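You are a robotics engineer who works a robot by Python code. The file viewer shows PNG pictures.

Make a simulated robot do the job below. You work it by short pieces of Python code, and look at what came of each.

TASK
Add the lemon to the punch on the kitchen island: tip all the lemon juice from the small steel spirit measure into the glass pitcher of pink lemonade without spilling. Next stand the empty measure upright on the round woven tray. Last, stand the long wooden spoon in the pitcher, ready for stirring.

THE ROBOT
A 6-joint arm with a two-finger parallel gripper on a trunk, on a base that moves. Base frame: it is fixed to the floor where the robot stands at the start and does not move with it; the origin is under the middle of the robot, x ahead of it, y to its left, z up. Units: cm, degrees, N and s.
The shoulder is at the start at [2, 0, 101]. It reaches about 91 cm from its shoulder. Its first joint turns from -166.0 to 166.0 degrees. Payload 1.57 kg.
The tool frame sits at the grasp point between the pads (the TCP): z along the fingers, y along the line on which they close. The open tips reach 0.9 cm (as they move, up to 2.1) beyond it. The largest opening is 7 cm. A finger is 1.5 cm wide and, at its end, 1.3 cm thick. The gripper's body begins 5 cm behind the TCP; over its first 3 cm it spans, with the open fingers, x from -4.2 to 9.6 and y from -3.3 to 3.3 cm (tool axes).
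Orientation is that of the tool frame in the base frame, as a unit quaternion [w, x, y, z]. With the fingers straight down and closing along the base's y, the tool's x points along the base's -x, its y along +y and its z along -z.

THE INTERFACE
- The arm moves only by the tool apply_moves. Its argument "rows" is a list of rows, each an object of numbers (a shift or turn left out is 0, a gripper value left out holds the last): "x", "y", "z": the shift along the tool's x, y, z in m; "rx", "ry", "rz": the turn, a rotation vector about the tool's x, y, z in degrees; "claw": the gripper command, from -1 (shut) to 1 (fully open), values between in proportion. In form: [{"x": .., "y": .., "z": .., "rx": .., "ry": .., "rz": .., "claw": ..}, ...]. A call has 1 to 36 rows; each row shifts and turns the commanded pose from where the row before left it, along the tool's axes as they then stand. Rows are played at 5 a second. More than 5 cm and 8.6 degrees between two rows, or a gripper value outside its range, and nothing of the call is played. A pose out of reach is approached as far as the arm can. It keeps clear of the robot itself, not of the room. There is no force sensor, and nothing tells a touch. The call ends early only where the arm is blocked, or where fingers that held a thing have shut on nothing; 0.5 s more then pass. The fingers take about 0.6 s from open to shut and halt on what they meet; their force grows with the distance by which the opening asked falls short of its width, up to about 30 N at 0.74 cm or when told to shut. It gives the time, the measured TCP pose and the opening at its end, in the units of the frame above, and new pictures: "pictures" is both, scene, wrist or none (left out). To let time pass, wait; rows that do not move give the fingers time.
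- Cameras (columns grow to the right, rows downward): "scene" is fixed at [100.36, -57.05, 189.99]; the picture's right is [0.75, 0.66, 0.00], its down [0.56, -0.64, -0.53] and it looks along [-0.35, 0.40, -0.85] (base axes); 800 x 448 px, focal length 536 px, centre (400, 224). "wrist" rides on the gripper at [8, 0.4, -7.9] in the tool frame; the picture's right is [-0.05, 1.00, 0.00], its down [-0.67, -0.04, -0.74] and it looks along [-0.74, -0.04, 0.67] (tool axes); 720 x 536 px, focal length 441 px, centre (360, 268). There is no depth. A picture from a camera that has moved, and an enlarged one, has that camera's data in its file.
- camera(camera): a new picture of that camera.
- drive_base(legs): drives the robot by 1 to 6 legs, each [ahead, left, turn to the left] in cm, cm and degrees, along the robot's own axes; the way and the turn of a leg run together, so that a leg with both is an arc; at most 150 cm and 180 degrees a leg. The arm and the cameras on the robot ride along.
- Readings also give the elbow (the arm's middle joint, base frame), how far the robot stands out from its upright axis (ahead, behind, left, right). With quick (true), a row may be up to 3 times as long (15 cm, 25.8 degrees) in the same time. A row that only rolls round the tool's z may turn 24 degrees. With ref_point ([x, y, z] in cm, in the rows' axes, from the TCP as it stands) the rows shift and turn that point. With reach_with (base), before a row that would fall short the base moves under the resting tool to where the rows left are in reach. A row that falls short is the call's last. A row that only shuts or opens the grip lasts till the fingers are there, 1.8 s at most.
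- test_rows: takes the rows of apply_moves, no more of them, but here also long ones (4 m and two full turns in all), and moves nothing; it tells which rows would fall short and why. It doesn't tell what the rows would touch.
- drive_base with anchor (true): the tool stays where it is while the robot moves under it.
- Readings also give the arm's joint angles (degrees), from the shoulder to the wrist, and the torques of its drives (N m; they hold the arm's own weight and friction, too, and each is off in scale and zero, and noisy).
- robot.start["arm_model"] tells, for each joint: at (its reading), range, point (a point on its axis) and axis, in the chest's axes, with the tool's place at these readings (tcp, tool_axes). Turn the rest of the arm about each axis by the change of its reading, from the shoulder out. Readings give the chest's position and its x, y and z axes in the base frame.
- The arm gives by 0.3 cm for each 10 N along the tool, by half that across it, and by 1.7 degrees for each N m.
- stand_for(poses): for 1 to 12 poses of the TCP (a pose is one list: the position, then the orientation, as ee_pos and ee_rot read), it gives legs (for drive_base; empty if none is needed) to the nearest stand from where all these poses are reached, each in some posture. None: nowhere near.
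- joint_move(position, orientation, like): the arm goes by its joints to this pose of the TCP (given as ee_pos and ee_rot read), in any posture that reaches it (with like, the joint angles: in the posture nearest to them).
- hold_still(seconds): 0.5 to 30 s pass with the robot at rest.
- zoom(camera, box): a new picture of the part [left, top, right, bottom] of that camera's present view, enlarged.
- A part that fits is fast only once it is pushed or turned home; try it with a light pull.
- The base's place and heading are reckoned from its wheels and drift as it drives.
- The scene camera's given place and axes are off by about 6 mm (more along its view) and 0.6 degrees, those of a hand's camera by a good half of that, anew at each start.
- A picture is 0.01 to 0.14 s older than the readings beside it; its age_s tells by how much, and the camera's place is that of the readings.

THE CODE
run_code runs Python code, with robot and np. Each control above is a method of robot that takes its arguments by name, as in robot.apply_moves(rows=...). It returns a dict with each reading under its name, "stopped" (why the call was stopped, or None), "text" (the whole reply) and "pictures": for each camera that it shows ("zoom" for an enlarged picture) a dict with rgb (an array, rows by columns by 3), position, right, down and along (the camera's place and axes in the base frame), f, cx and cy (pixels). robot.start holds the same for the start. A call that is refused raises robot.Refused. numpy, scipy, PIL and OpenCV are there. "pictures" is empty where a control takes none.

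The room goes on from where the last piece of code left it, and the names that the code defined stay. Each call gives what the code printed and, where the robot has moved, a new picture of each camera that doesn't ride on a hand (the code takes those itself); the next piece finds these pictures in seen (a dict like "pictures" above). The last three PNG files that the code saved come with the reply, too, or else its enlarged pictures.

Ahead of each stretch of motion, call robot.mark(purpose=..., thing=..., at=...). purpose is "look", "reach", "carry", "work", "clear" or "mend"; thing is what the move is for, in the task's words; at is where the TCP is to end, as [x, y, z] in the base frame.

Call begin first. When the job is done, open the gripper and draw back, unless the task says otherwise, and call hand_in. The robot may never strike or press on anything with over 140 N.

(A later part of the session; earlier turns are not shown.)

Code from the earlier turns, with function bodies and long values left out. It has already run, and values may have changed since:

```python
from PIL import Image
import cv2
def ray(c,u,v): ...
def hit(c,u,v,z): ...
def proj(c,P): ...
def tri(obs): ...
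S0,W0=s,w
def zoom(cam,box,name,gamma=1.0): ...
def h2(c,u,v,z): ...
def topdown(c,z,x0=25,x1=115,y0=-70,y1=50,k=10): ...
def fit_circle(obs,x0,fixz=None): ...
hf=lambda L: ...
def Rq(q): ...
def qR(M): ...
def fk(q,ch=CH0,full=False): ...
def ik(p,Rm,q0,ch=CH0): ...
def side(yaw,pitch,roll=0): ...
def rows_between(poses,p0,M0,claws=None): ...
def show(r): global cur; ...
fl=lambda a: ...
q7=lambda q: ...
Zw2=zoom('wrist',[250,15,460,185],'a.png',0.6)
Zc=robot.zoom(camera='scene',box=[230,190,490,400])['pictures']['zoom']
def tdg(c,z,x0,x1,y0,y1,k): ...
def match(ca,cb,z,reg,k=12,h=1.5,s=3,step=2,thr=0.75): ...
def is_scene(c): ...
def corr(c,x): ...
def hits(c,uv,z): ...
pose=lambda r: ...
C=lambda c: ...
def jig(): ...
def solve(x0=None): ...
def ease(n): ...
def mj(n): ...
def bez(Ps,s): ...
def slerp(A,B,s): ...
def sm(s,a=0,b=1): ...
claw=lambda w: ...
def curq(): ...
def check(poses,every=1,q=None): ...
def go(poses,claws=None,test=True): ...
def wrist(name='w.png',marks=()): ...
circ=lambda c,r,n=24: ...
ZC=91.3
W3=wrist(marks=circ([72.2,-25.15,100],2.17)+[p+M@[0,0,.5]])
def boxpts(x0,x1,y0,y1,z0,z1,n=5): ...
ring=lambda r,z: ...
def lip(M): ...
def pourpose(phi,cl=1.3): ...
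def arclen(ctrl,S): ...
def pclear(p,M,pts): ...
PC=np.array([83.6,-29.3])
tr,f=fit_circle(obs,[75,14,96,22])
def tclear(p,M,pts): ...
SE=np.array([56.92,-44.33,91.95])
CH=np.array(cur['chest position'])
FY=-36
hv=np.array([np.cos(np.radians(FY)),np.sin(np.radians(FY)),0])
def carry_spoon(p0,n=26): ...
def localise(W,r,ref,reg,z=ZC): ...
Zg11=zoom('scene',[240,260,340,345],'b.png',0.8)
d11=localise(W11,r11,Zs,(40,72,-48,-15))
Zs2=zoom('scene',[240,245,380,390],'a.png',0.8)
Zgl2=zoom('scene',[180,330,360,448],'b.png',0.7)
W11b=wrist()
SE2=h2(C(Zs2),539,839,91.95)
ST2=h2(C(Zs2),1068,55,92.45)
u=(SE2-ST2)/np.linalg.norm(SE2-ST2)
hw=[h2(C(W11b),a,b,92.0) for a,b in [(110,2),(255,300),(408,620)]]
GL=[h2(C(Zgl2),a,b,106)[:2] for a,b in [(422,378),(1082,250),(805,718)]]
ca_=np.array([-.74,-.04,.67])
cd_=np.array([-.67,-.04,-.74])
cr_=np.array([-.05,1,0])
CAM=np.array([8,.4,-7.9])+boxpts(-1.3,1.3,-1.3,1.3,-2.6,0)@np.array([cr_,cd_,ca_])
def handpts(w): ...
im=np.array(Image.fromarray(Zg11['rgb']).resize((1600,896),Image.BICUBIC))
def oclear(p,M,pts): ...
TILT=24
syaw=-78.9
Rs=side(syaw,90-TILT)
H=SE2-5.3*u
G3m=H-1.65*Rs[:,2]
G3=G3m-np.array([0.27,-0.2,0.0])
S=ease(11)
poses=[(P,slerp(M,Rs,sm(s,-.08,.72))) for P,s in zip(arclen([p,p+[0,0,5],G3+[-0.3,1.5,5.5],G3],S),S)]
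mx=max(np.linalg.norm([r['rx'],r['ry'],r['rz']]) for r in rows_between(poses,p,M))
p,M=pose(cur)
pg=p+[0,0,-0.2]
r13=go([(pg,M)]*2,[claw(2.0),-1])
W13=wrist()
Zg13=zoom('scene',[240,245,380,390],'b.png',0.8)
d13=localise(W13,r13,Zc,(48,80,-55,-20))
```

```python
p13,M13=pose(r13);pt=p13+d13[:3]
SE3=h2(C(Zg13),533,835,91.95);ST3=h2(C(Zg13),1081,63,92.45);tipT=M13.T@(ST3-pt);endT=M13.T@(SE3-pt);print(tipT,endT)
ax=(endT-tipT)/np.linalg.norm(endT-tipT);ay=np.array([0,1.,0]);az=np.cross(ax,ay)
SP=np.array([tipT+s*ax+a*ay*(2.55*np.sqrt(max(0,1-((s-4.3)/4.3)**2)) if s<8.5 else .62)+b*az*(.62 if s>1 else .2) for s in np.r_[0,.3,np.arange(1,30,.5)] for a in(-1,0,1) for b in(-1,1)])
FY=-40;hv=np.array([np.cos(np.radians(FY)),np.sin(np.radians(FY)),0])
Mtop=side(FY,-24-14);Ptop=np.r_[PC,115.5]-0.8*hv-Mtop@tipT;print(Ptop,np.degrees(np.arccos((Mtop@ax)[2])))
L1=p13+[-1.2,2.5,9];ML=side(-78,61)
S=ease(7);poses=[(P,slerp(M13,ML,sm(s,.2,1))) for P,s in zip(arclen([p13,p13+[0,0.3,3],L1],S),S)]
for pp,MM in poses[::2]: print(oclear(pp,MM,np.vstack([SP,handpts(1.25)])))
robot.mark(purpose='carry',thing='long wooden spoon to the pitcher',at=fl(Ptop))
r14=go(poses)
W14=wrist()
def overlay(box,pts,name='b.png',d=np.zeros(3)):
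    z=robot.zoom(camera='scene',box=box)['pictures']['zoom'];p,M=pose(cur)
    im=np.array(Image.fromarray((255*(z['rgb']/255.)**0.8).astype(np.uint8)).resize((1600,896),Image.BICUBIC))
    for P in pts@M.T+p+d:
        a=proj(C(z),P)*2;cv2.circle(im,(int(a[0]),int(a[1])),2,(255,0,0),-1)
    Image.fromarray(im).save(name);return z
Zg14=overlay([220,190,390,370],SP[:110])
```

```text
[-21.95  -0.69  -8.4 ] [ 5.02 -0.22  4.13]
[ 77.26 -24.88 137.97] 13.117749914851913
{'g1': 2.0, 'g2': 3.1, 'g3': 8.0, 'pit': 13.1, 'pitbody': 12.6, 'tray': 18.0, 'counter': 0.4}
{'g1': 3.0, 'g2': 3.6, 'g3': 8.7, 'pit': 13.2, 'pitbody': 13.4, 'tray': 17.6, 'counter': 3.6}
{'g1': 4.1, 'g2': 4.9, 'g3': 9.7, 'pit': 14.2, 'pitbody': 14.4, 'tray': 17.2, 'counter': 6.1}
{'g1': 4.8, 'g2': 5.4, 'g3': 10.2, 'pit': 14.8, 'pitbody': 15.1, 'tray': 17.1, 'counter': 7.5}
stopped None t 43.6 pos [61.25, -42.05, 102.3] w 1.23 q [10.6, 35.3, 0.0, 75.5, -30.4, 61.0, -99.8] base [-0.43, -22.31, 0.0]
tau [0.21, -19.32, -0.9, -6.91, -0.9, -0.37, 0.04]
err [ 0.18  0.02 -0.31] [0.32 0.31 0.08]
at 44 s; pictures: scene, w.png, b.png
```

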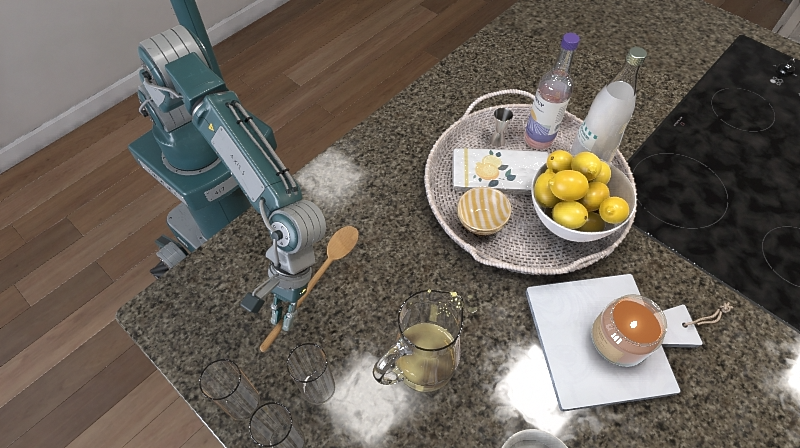

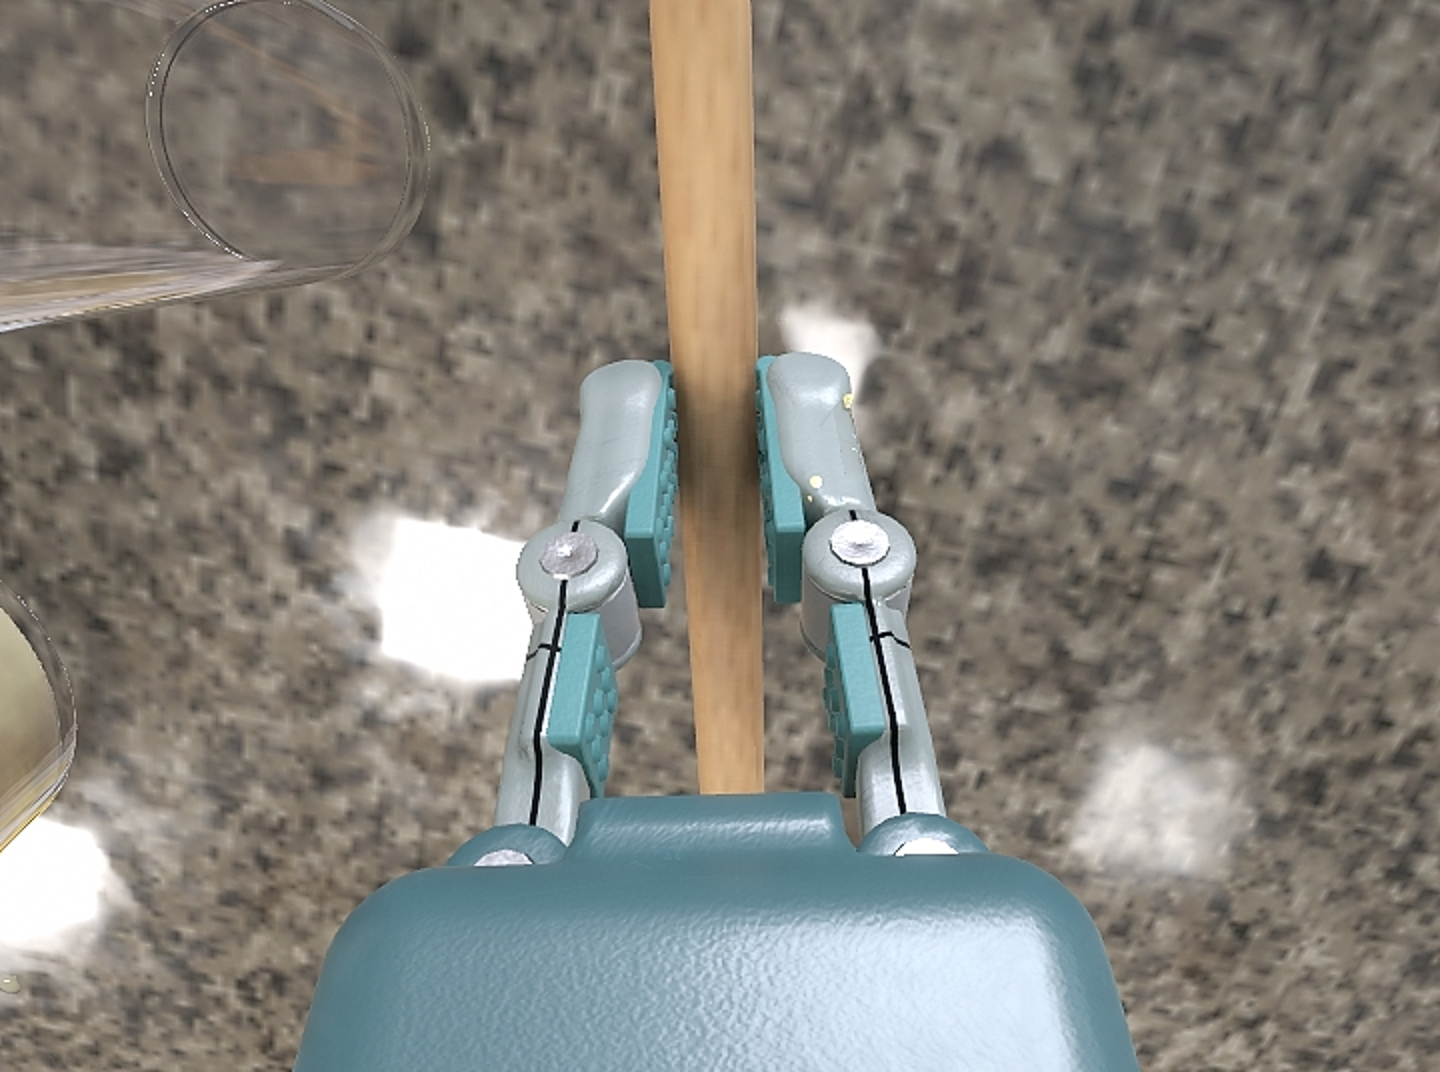

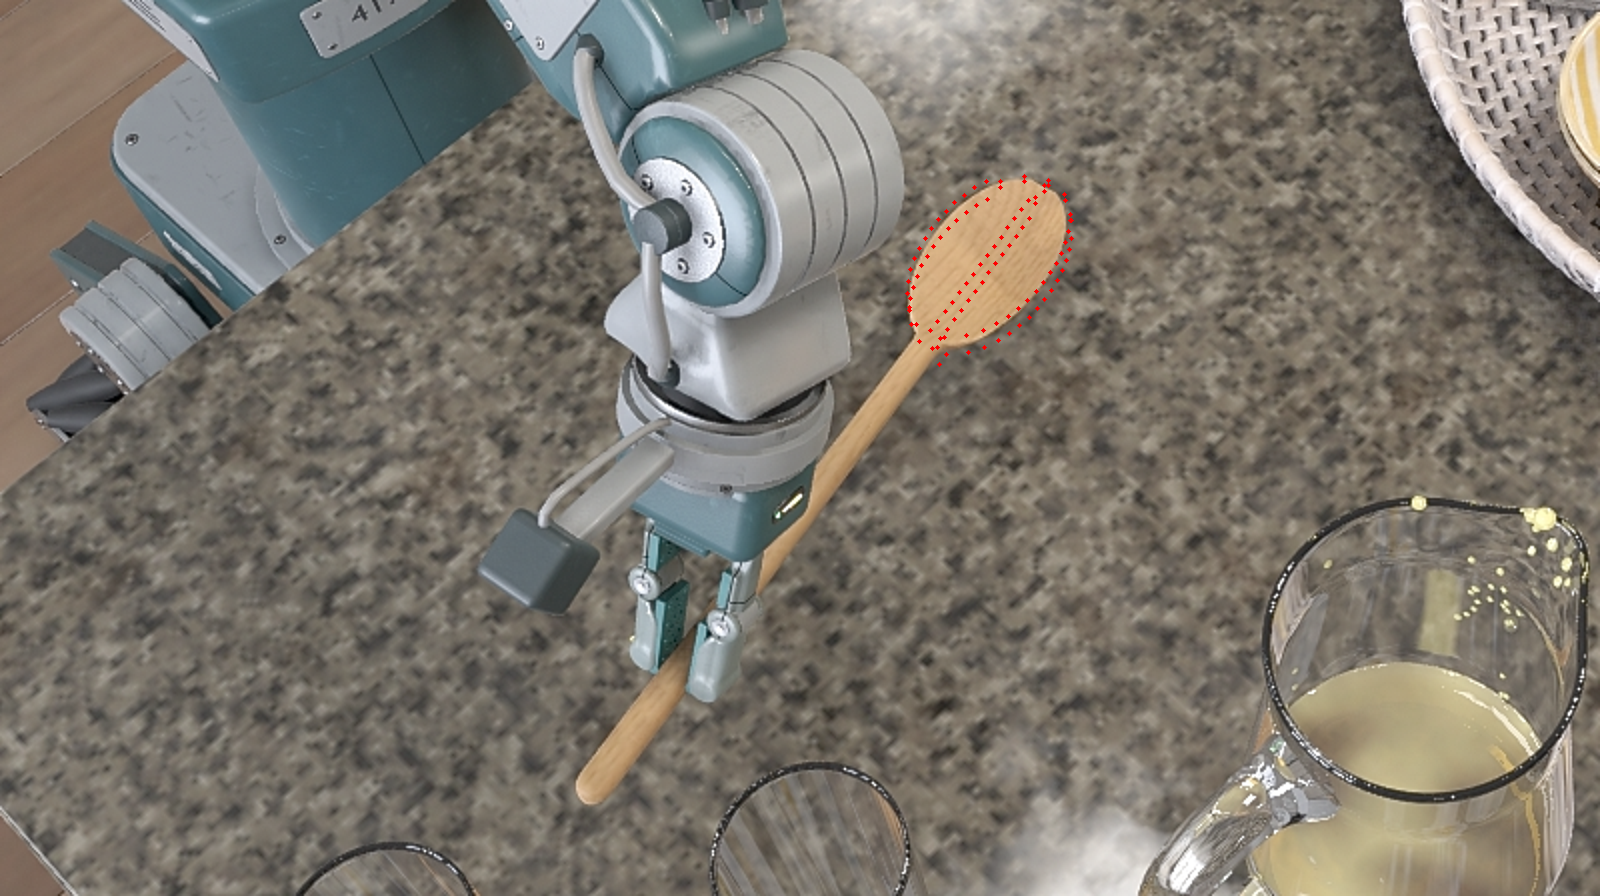

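```python
def trap(n,a=0.25):
    t=(np.arange(n)+.5)/n;v=np.minimum(1,np.minimum(t,1-t)/a);v=np.sin(v*np.pi/2);return np.cumsum(v)/v.sum()
p,M=pose(cur);S=trap(22);Ptop=np.r_[PC,116]-0.8*hv-Mtop@tipT
P=arclen([p,p+[-2,3,16],[59,-32,139],Ptop+[-7,-1,1.5],Ptop],S)
ss=lambda s:np.sin(min(1,s/0.92)*np.pi/2)*0.4+0.6*min(1,s/0.92)
poses=[(pp,side(-78+(FY+78)*sm(s,0,1),61-99*ss(s))) for pp,s in zip(P,S)]
cs=[oclear(pp,MM,np.vstack([SP,handpts(1.25)])) for pp,MM in poses];cm={k:min(c[k] for c in cs) for k in cs[0]};print(cm)
mx=max(np.linalg.norm([r['rx'],r['ry'],r['rz']]) for r in rows_between(poses,p,M));print(mx);check(poses,3)
print(np.array([pp+MM@tipT for pp,MM in poses[::2]]))
if mx<8.6 and min(cm.values())>2.8:
    r15=go(poses)
    W15=wrist()
    Zg15=overlay([330,160,500,380],SP[:110])
```

```text
{'g1': 4.8, 'g2': 5.2, 'g3': 10.1, 'pit': 3.7, 'pitbody': 8.0, 'tray': 16.9, 'counter': 7.2}
7.395280498960422
0 [ 61.2  -41.98 102.69] [ 10.  35.  76. -32.  61. -99.] dq 1.6 e 0.0
3 [ 60.67 -40.87 107.87] [  6.  30.  80. -48.  62. -89.] dq 6.9 e 0.0
6 [ 60.34 -38.74 115.83] [  0.  24.  86. -71.  65. -79.] dq 7.8 e 0.0
9 [ 60.89 -36.06 123.72] [ -3.  20.  90. -94.  65. -71.] dq 7.4 e 0.0
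12 [ 62.87 -32.75 131.11] [  -5.   19.   89. -114.   64.  -63.] dq 6.5 e 0.0
15 [ 67.31 -28.86 136.92] [  -5.   24.   79. -130.   63.  -57.] dq 4.9 e 0.0
18 [ 74.01 -25.65 138.87] [  -6.   38.   57. -140.   61.  -55.] dq 7.7 e 0.0
21 [ 77.26 -24.88 138.47] [  -6.   47.   44. -138.   57.  -59.] dq 1.9 e 0.0
[[ 57.04 -19.13  98.97]
 [ 56.68 -19.28  98.74]
 [ 55.94 -20.38  98.71]
 [ 55.44 -22.58  99.46]
 [ 55.92 -25.29 101.27]
 [ 57.84 -27.85 104.15]
 [ 61.37 -29.64 107.85]
 [ 66.55 -30.34 111.8 ]
 [ 73.23 -30.12 115.02]
 [ 79.7  -29.61 116.39]
 [ 82.6  -28.85 116.08]]
stopped None t 48.9 pos [77.01, -24.85, 138.51] w 1.23 q [-6.3, 45.2, 0.0, 45.8, -137.7, 57.7, -58.5] base [-0.43, -22.31, 0.0]
tau [0.14, -22.45, -0.82, -7.58, -1.24, 0.42, 0.02]
err [-0.25  0.03  0.04] [0.07 0.12 0.03]
at 49 s; pictures: scene, w.png, b.png
```

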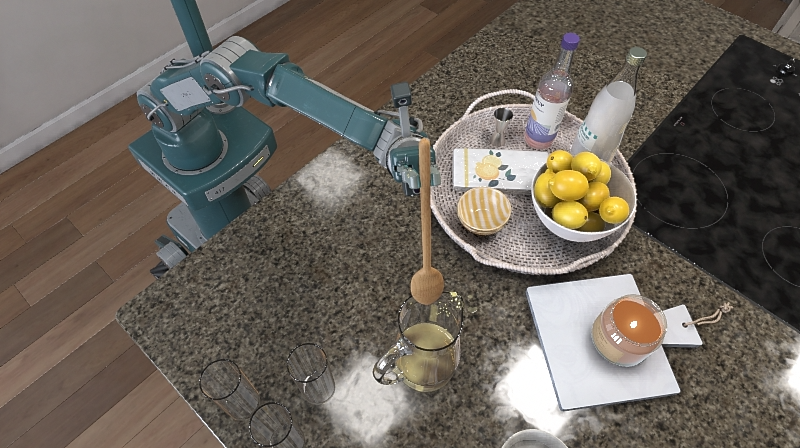

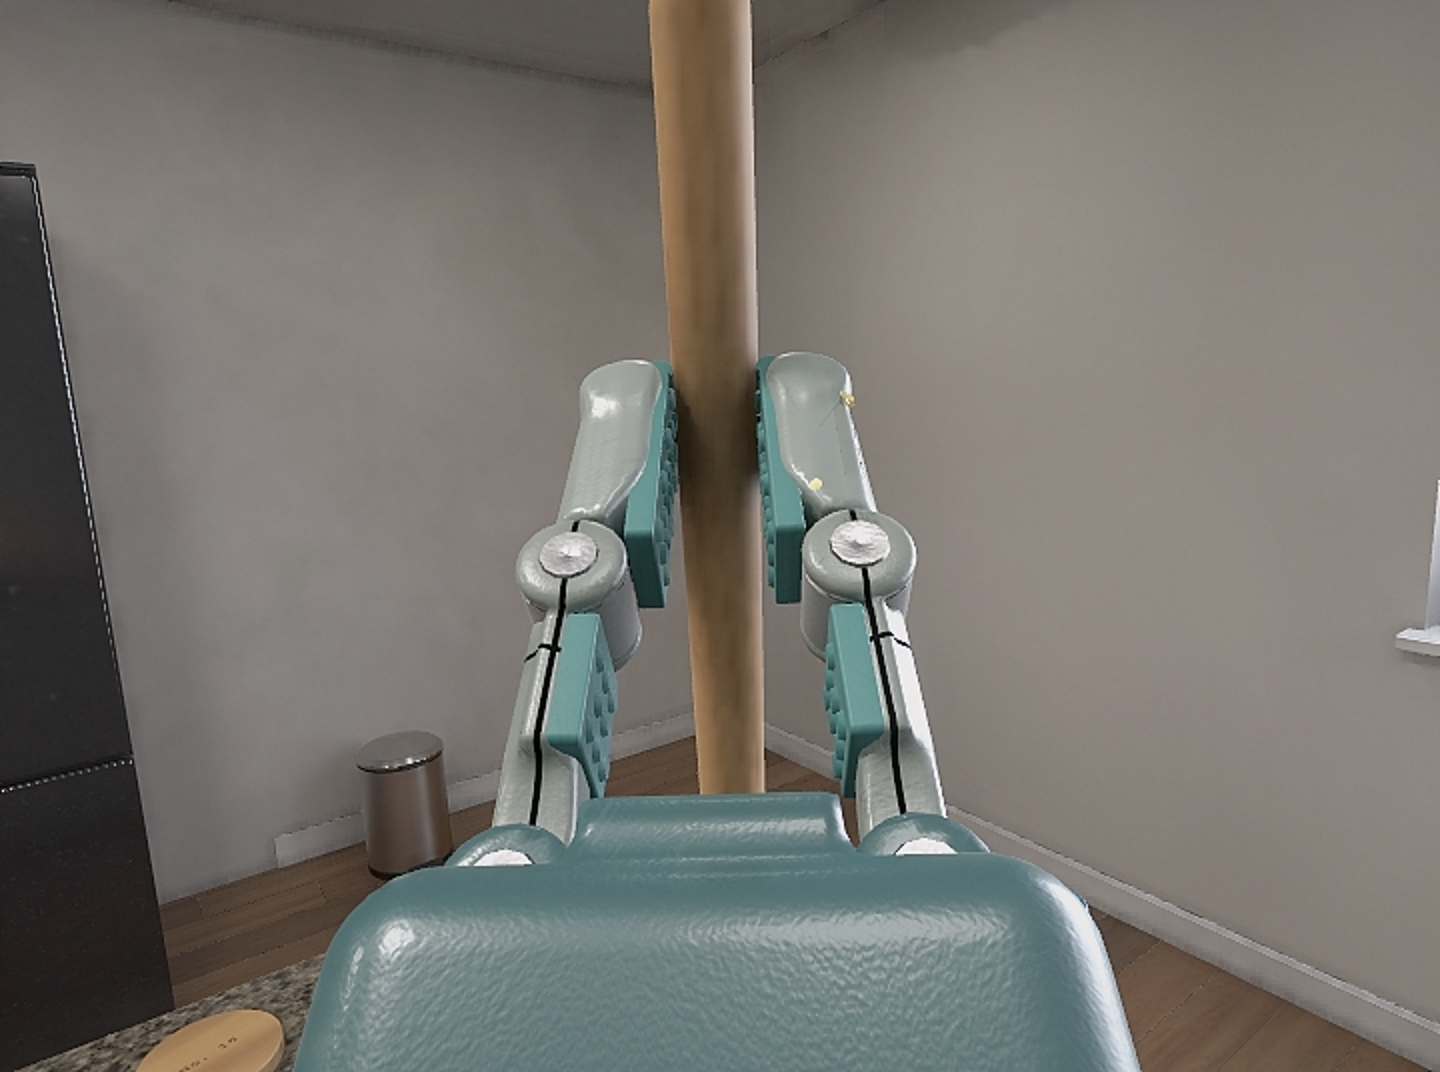

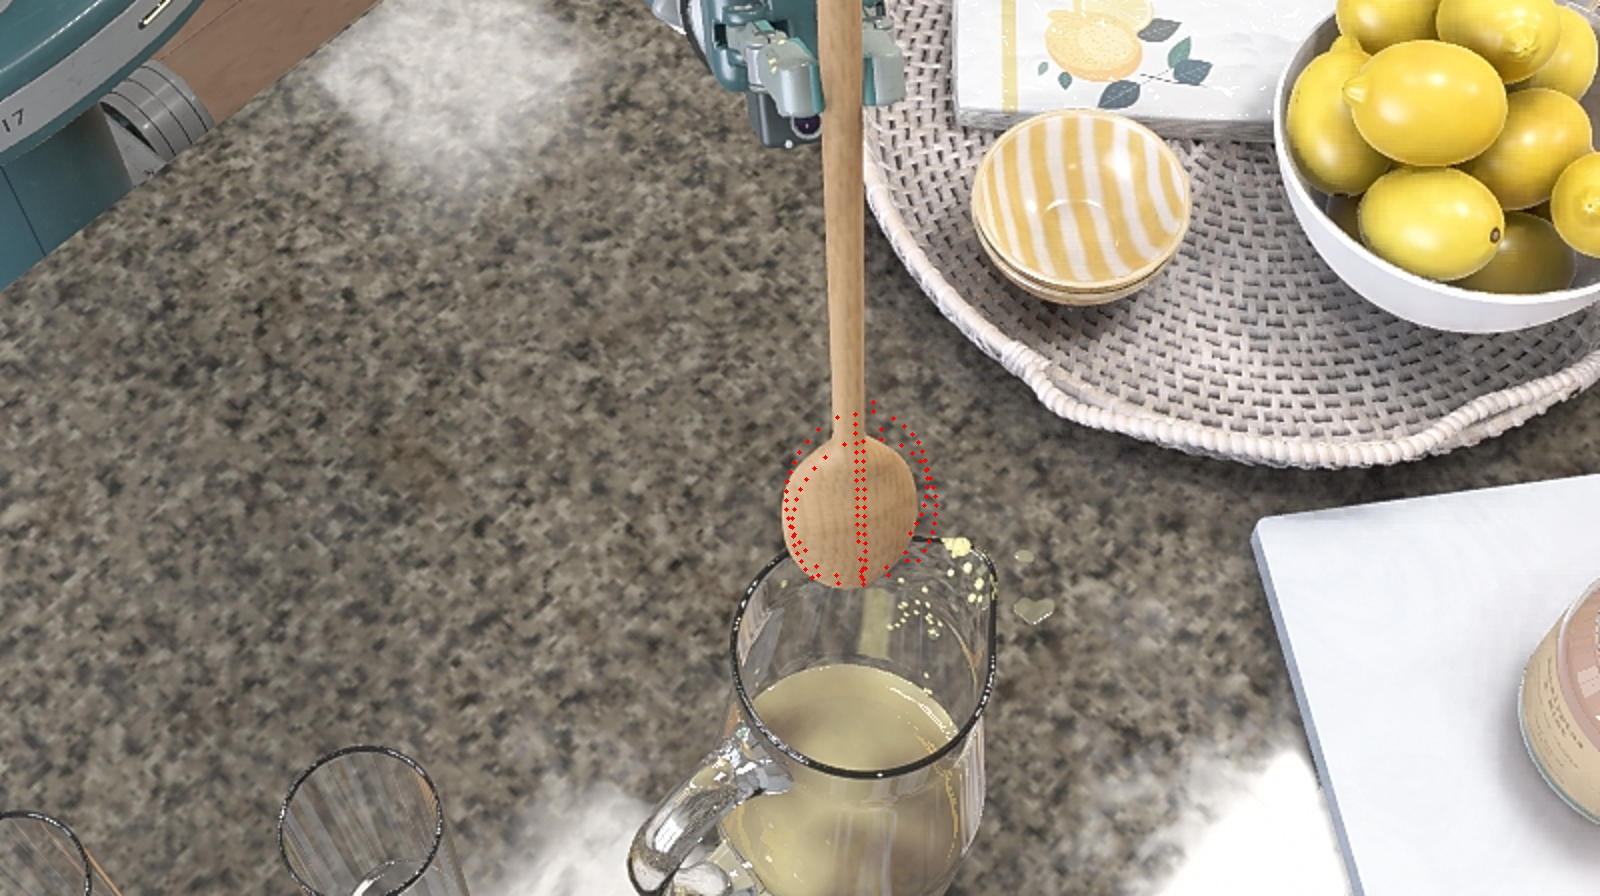

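```python
for z in (91.5,91.8,92.1,92.4,92.8):
    print(z,[round(float(np.linalg.norm(h2(C(c),a,b,z)[:2]-PC)),2) for c,a,b in [(Zw2,1230,453),(W3,1110,292),(Zw2,1230,490),(W3,1110,308)]])
Mf=side(FY,-24-14.5);a=Mf@ax;print('lean',np.degrees(np.arccos(a[2])))
lat=np.array([0.27,0.23,0])
ah=np.r_[a[:2],0]/np.linalg.norm(a[:2])
cross=np.r_[PC,112]+3.7*ah;tipF=cross-a*(112-92.15)/a[2];Pf=tipF-Mf@tipT;print(tipF,Pf,oclear(Pf,Mf,handpts(3.2)))
p,M=pose(cur);S=mj(16)
poses=[(P,slerp(M,Mf,s)) for P,s in zip(arclen([p,p+[1.2,-.6,-12],Pf+lat],S),S)]
for pp,MM in poses:
    A=SP@MM.T+pp-lat;k=(A[:,2]<112.5)&(A[:,2]>106)
    print(pp,(pp+MM@tipT)[2].round(1),np.linalg.norm(A[k,:2]-PC,axis=1).max().round(1) if k.any() else '-',oclear(pp-lat,MM,handpts(1.25)))
check(poses,5)
Zg15b=overlay([370,70,480,210],np.vstack([[endT],boxpts(-.75,.75,-1.95,1.95,2.1,2.1,2),boxpts(-4.2,-4.2,-1.5,1.5,-5.5,-5.5,2)]))
```

```text
91.5 [5.09, 5.25, 5.58, 5.58]
91.8 [5.32, 5.43, 5.81, 5.75]
92.1 [5.55, 5.6, 6.03, 5.92]
92.4 [5.78, 5.78, 6.26, 6.09]
92.8 [6.09, 6.03, 6.56, 6.32]
lean 13.616609076010603
[ 84.49 -29.95  92.15] [ 78.62 -25.92 114.56] {'g1': 28.1, 'g2': 15.9, 'g3': 24.7, 'pit': 1.5, 'pitbody': 1.9, 'tray': 8.1, 'counter': 6.7}
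[ 77.02 -24.85 138.46] 116.0 - {'g1': 36.7, 'g2': 28.4, 'g3': 36.9, 'pit': 17.2, 'pitbody': 19.5, 'tray': 28.2, 'counter': 30.8}
[ 77.05 -24.87 138.13] 115.6 - {'g1': 36.6, 'g2': 28.1, 'g3': 36.7, 'pit': 16.9, 'pitbody': 19.2, 'tray': 27.8, 'counter': 30.4}
[ 77.13 -24.91 137.34] 114.9 - {'g1': 36.2, 'g2': 27.7, 'g3': 36.2, 'pit': 16.3, 'pitbody': 18.6, 'tray': 27.1, 'counter': 29.6}
[ 77.25 -24.97 136.04] 113.6 - {'g1': 35.5, 'g2': 26.9, 'g3': 35.3, 'pit': 15.3, 'pitbody': 17.6, 'tray': 25.9, 'counter': 28.3}
[ 77.42 -25.05 134.21] 111.7 1.6 {'g1': 34.7, 'g2': 25.7, 'g3': 34.0, 'pit': 13.9, 'pitbody': 16.3, 'tray': 24.2, 'counter': 26.5}
[ 77.63 -25.15 131.93] 109.5 3.3 {'g1': 33.7, 'g2': 24.4, 'g3': 32.6, 'pit': 12.2, 'pitbody': 14.5, 'tray': 22.1, 'counter': 24.2}
[ 77.85 -25.26 129.33] 106.9 3.4 {'g1': 32.7, 'g2': 22.9, 'g3': 31.1, 'pit': 10.5, 'pitbody': 12.6, 'tray': 19.8, 'counter': 21.6}
[ 78.08 -25.36 126.55] 104.1 3.2 {'g1': 31.6, 'g2': 21.3, 'g3': 29.6, 'pit': 8.1, 'pitbody': 10.5, 'tray': 17.4, 'counter': 18.8}
[ 78.29 -25.45 123.77] 101.3 3.0 {'g1': 30.7, 'g2': 19.7, 'g3': 28.4, 'pit': 5.8, 'pitbody': 8.7, 'tray': 15.0, 'counter': 16.0}
[ 78.48 -25.53 121.16] 98.7 3.4 {'g1': 29.7, 'g2': 18.3, 'g3': 27.4, 'pit': 3.8, 'pitbody': 6.5, 'tray': 12.9, 'counter': 13.4}
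[ 78.63 -25.59 118.88] 96.5 3.8 {'g1': 29.0, 'g2': 17.4, 'g3': 26.6, 'pit': 2.9, 'pitbody': 4.6, 'tray': 11.1, 'counter': 11.1}
[ 78.74 -25.64 117.04] 94.6 4.1 {'g1': 28.6, 'g2': 16.6, 'g3': 26.1, 'pit': 2.8, 'pitbody': 3.1, 'tray': 9.7, 'counter': 9.2}
[ 78.82 -25.67 115.73] 93.3 4.2 {'g1': 28.4, 'g2': 16.2, 'g3': 25.8, 'pit': 2.5, 'pitbody': 2.2, 'tray': 8.9, 'counter': 7.9}
[ 78.87 -25.68 114.95] 92.5 4.4 {'g1': 28.3, 'g2': 16.0, 'g3': 25.6, 'pit': 1.8, 'pitbody': 1.9, 'tray': 8.4, 'counter': 7.1}
[ 78.89 -25.69 114.61] 92.2 4.5 {'g1': 28.2, 'g2': 15.9, 'g3': 25.5, 'pit': 1.5, 'pitbody': 1.9, 'tray': 8.2, 'counter': 6.8}
[ 78.89 -25.69 114.56] 92.2 4.5 {'g1': 28.2, 'g2': 15.9, 'g3': 25.5, 'pit': 1.5, 'pitbody': 1.9, 'tray': 8.1, 'counter': 6.7}
0 [ 77.02 -24.85 138.46] [  -6.   46.   45. -138.   57.  -59.] dq 0.6 e 0.0
5 [ 77.63 -25.15 131.93] [  -6.   47.   53. -141.   64.  -51.] dq 2.3 e 0.0
10 [ 78.63 -25.59 118.88] [  -5.   55.   59. -145.   76.  -42.] dq 1.8 e 0.0
15 [ 78.89 -25.69 114.56] [  -5.   59.   59. -146.   79.  -39.] dq 0.0 e 0.0
at 49 s; pictures: b.png
```

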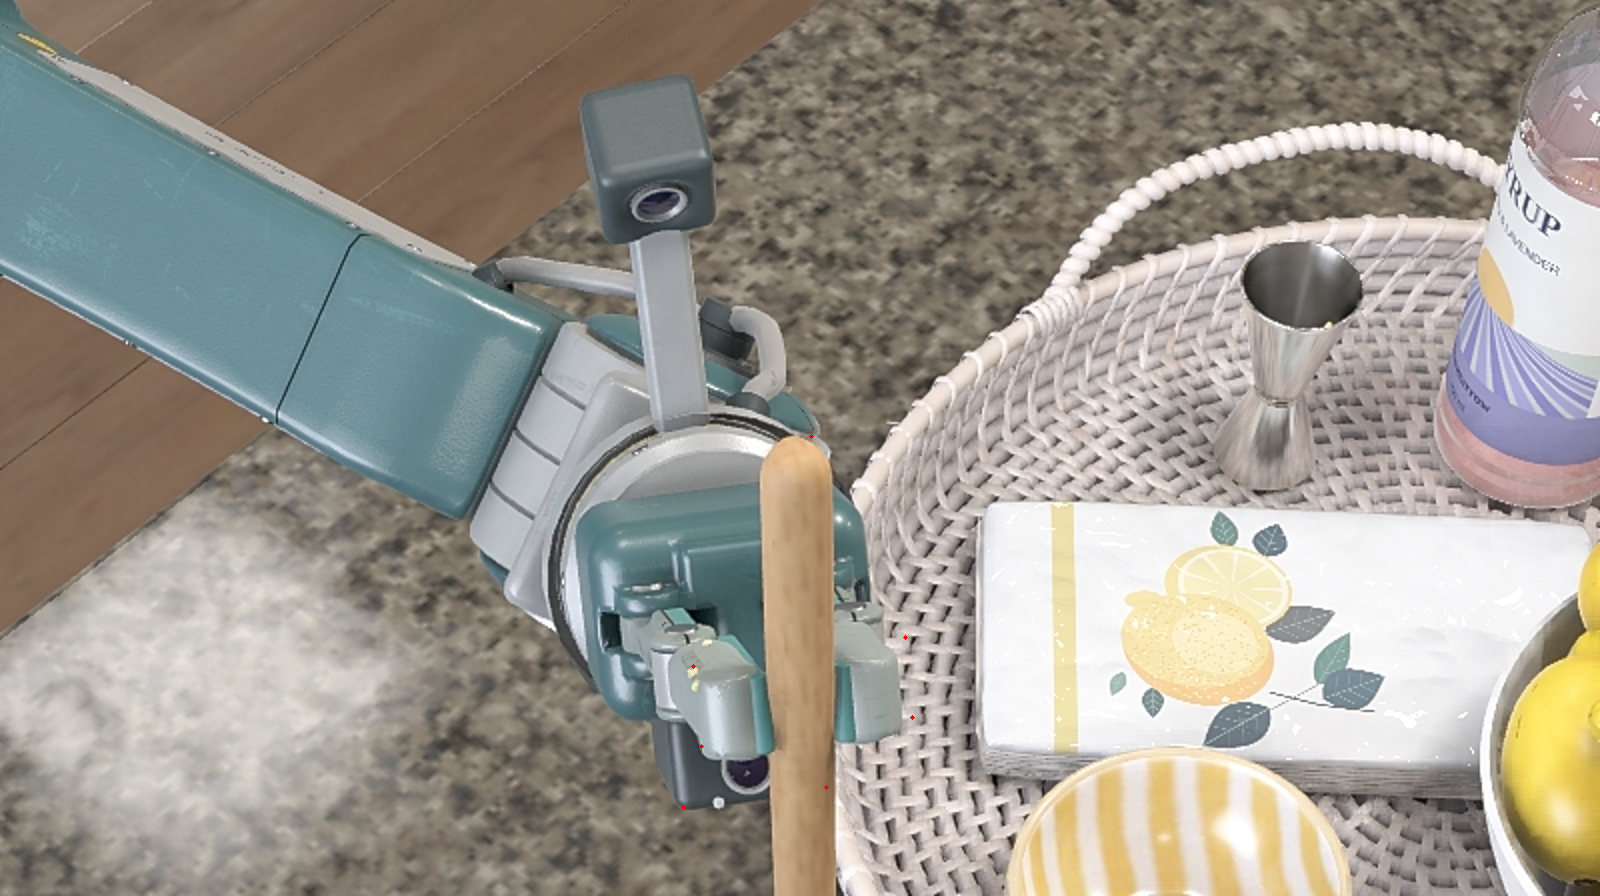

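```python
Pe=Pf+lat+[0,0,-0.12];S=ease(16)
poses=[(P,slerp(M,Mf,s)) for P,s in zip(arclen([p,p+[1.4,-.6,-12],Pe],S),S)]
robot.mark(purpose='carry',thing='long wooden spoon into the pitcher',at=fl(Pe))
r16=go(poses)
W16=wrist()
Zg16=overlay([350,210,500,400],np.array([tipT,endT]),d=-lat)
```

```text
stopped None t 52.4 pos [79.06, -25.81, 114.71] w 1.23 q [-5.2, 59.2, 0.0, 58.8, -145.9, 79.1, -39.3] base [-0.43, -22.31, 0.0]
tau [1.04, -20.24, -0.99, -6.09, -0.48, 0.27, 0.05]
err [ 0.17 -0.12  0.27] [-0.05 -0.42  0.09]
at 53 s; pictures: scene, w.png, b.png
```

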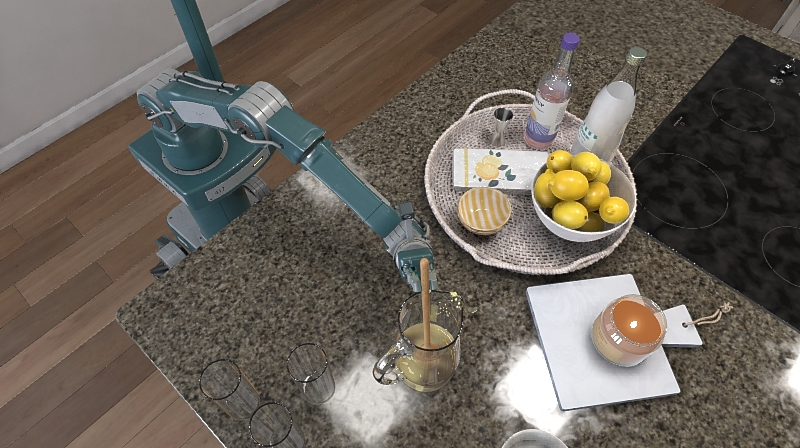

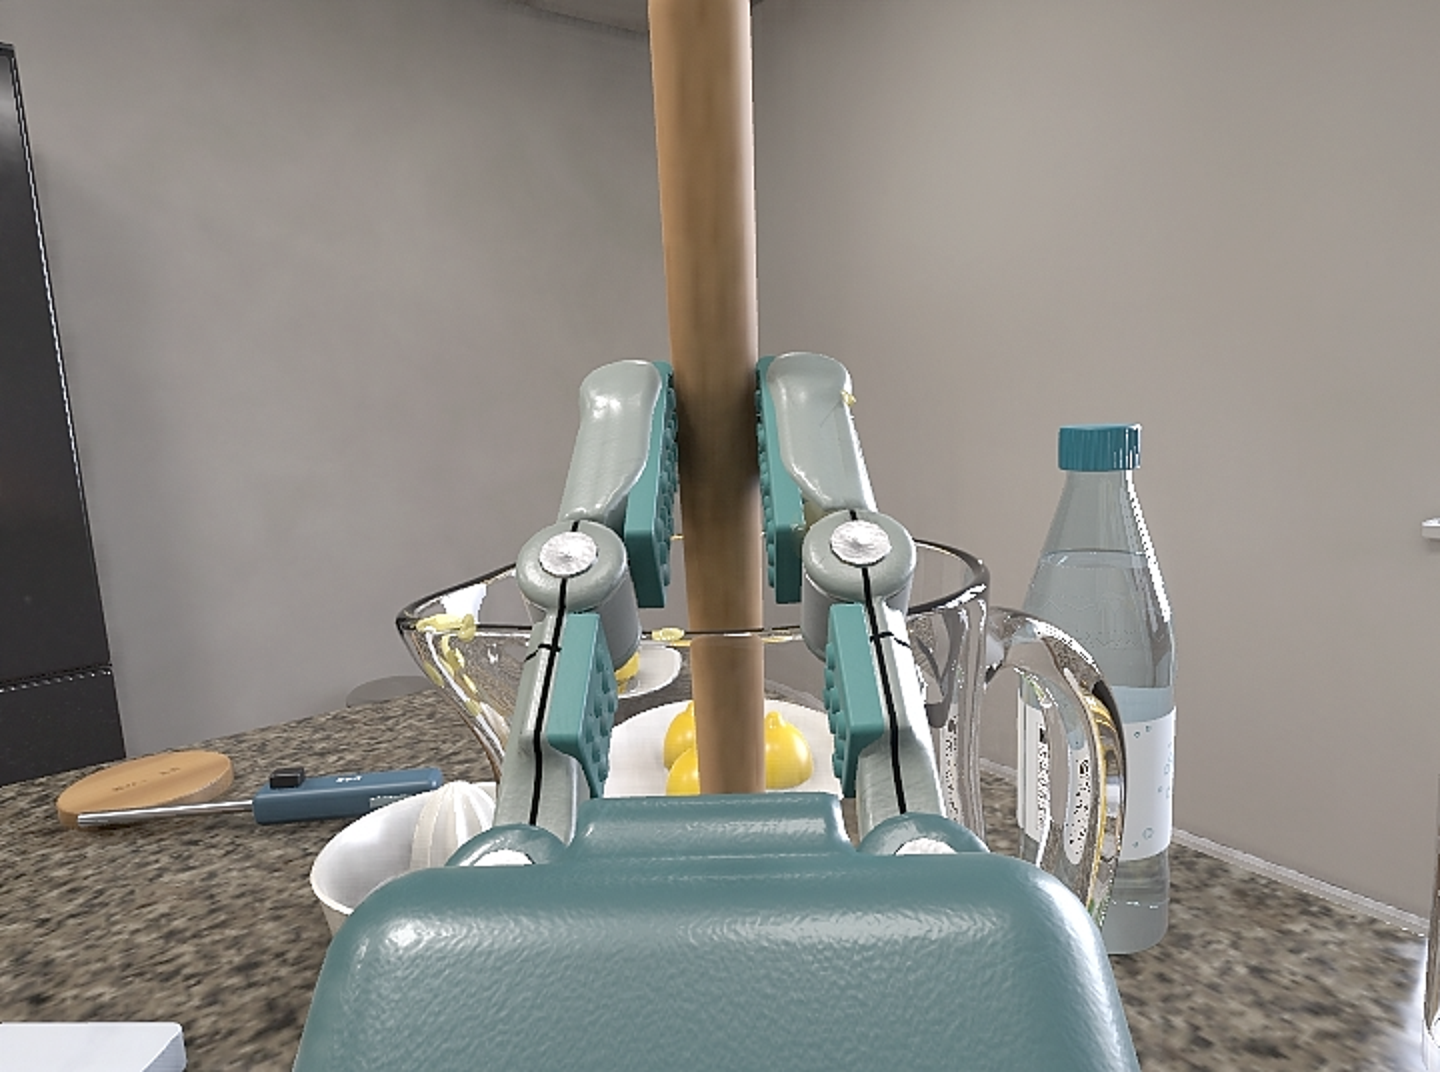

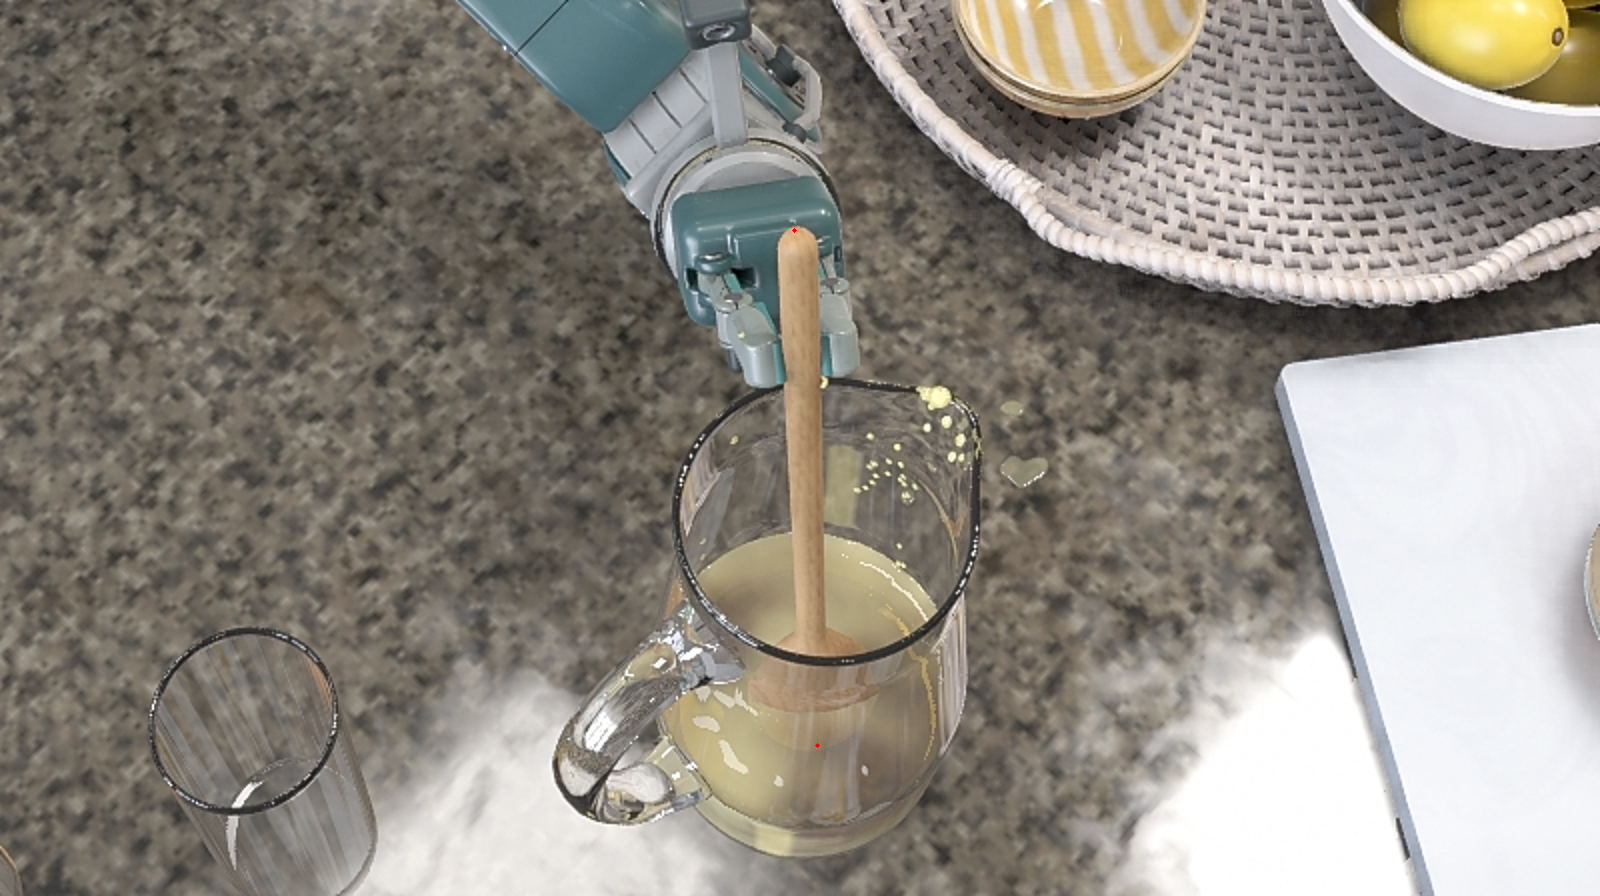

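```python
p,M=pose(cur);E=p-12*hv+[-4,-3,7]
S=ease(10);poses=[(p,M)]*2+[(P,slerp(M,side(FY,-25),sm(s,.3,1))) for P,s in zip(arclen([p,p-7*hv+[0,0,0.5],E],S),S)]
cs=[oclear(pp-lat,MM,handpts(4)) for pp,MM in poses];print({k:min(c[k] for c in cs) for k in cs[0]});check(poses,4)
robot.mark(purpose='clear',thing='long wooden spoon',at=fl(E))
r17=go(poses,[claw(1.9),claw(4.0),None,None,None,None,claw(5),claw(6),1,None,None,None])
W17=wrist()
Zg17=zoom('scene',[340,210,520,400],'b.png',0.85)
S1=robot.camera(camera='scene')['pictures']['scene']
Image.fromarray(((S0['rgb'].astype(float)+S1['rgb'])/2).astype(np.uint8)).resize((1600,896),Image.LANCZOS).save('c.png')
```

```text
{'g1': 27.8, 'g2': 15.7, 'g3': 24.4, 'pit': 1.5, 'pitbody': 1.6, 'tray': 7.6, 'counter': 6.8}
0 [ 79.06 -25.81 114.71] [  -5.   59.   58. -146.   79.  -39.] dq 0.4 e 0.0
4 [ 76.39 -23.92 115.28] [  -7.   54.   67. -145.   83.  -39.] dq 4.7 e 0.0
8 [ 68.48 -21.3  119.66] [ -12.   35.   90. -135.   80.  -41.] dq 4.9 e 0.0
11 [ 65.87 -21.1  121.71] [ -13.   29.   95. -132.   78.  -43.] dq 0.6 e 0.0
stopped None t 56.1 pos [65.86, -21.13, 121.56] w 6.99 q [-13.5, 29.0, 0.0, 95.7, -132.2, 78.4, -42.7] base [-0.44, -22.32, 0.0]
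tau [-0.03, -16.52, -0.62, -7.0, -1.07, 0.89, -0.07]
err [-0.01 -0.03 -0.15] [-0.5   0.16  0.  ]
at 57 s; pictures: scene, w.png, b.png, c.png
```

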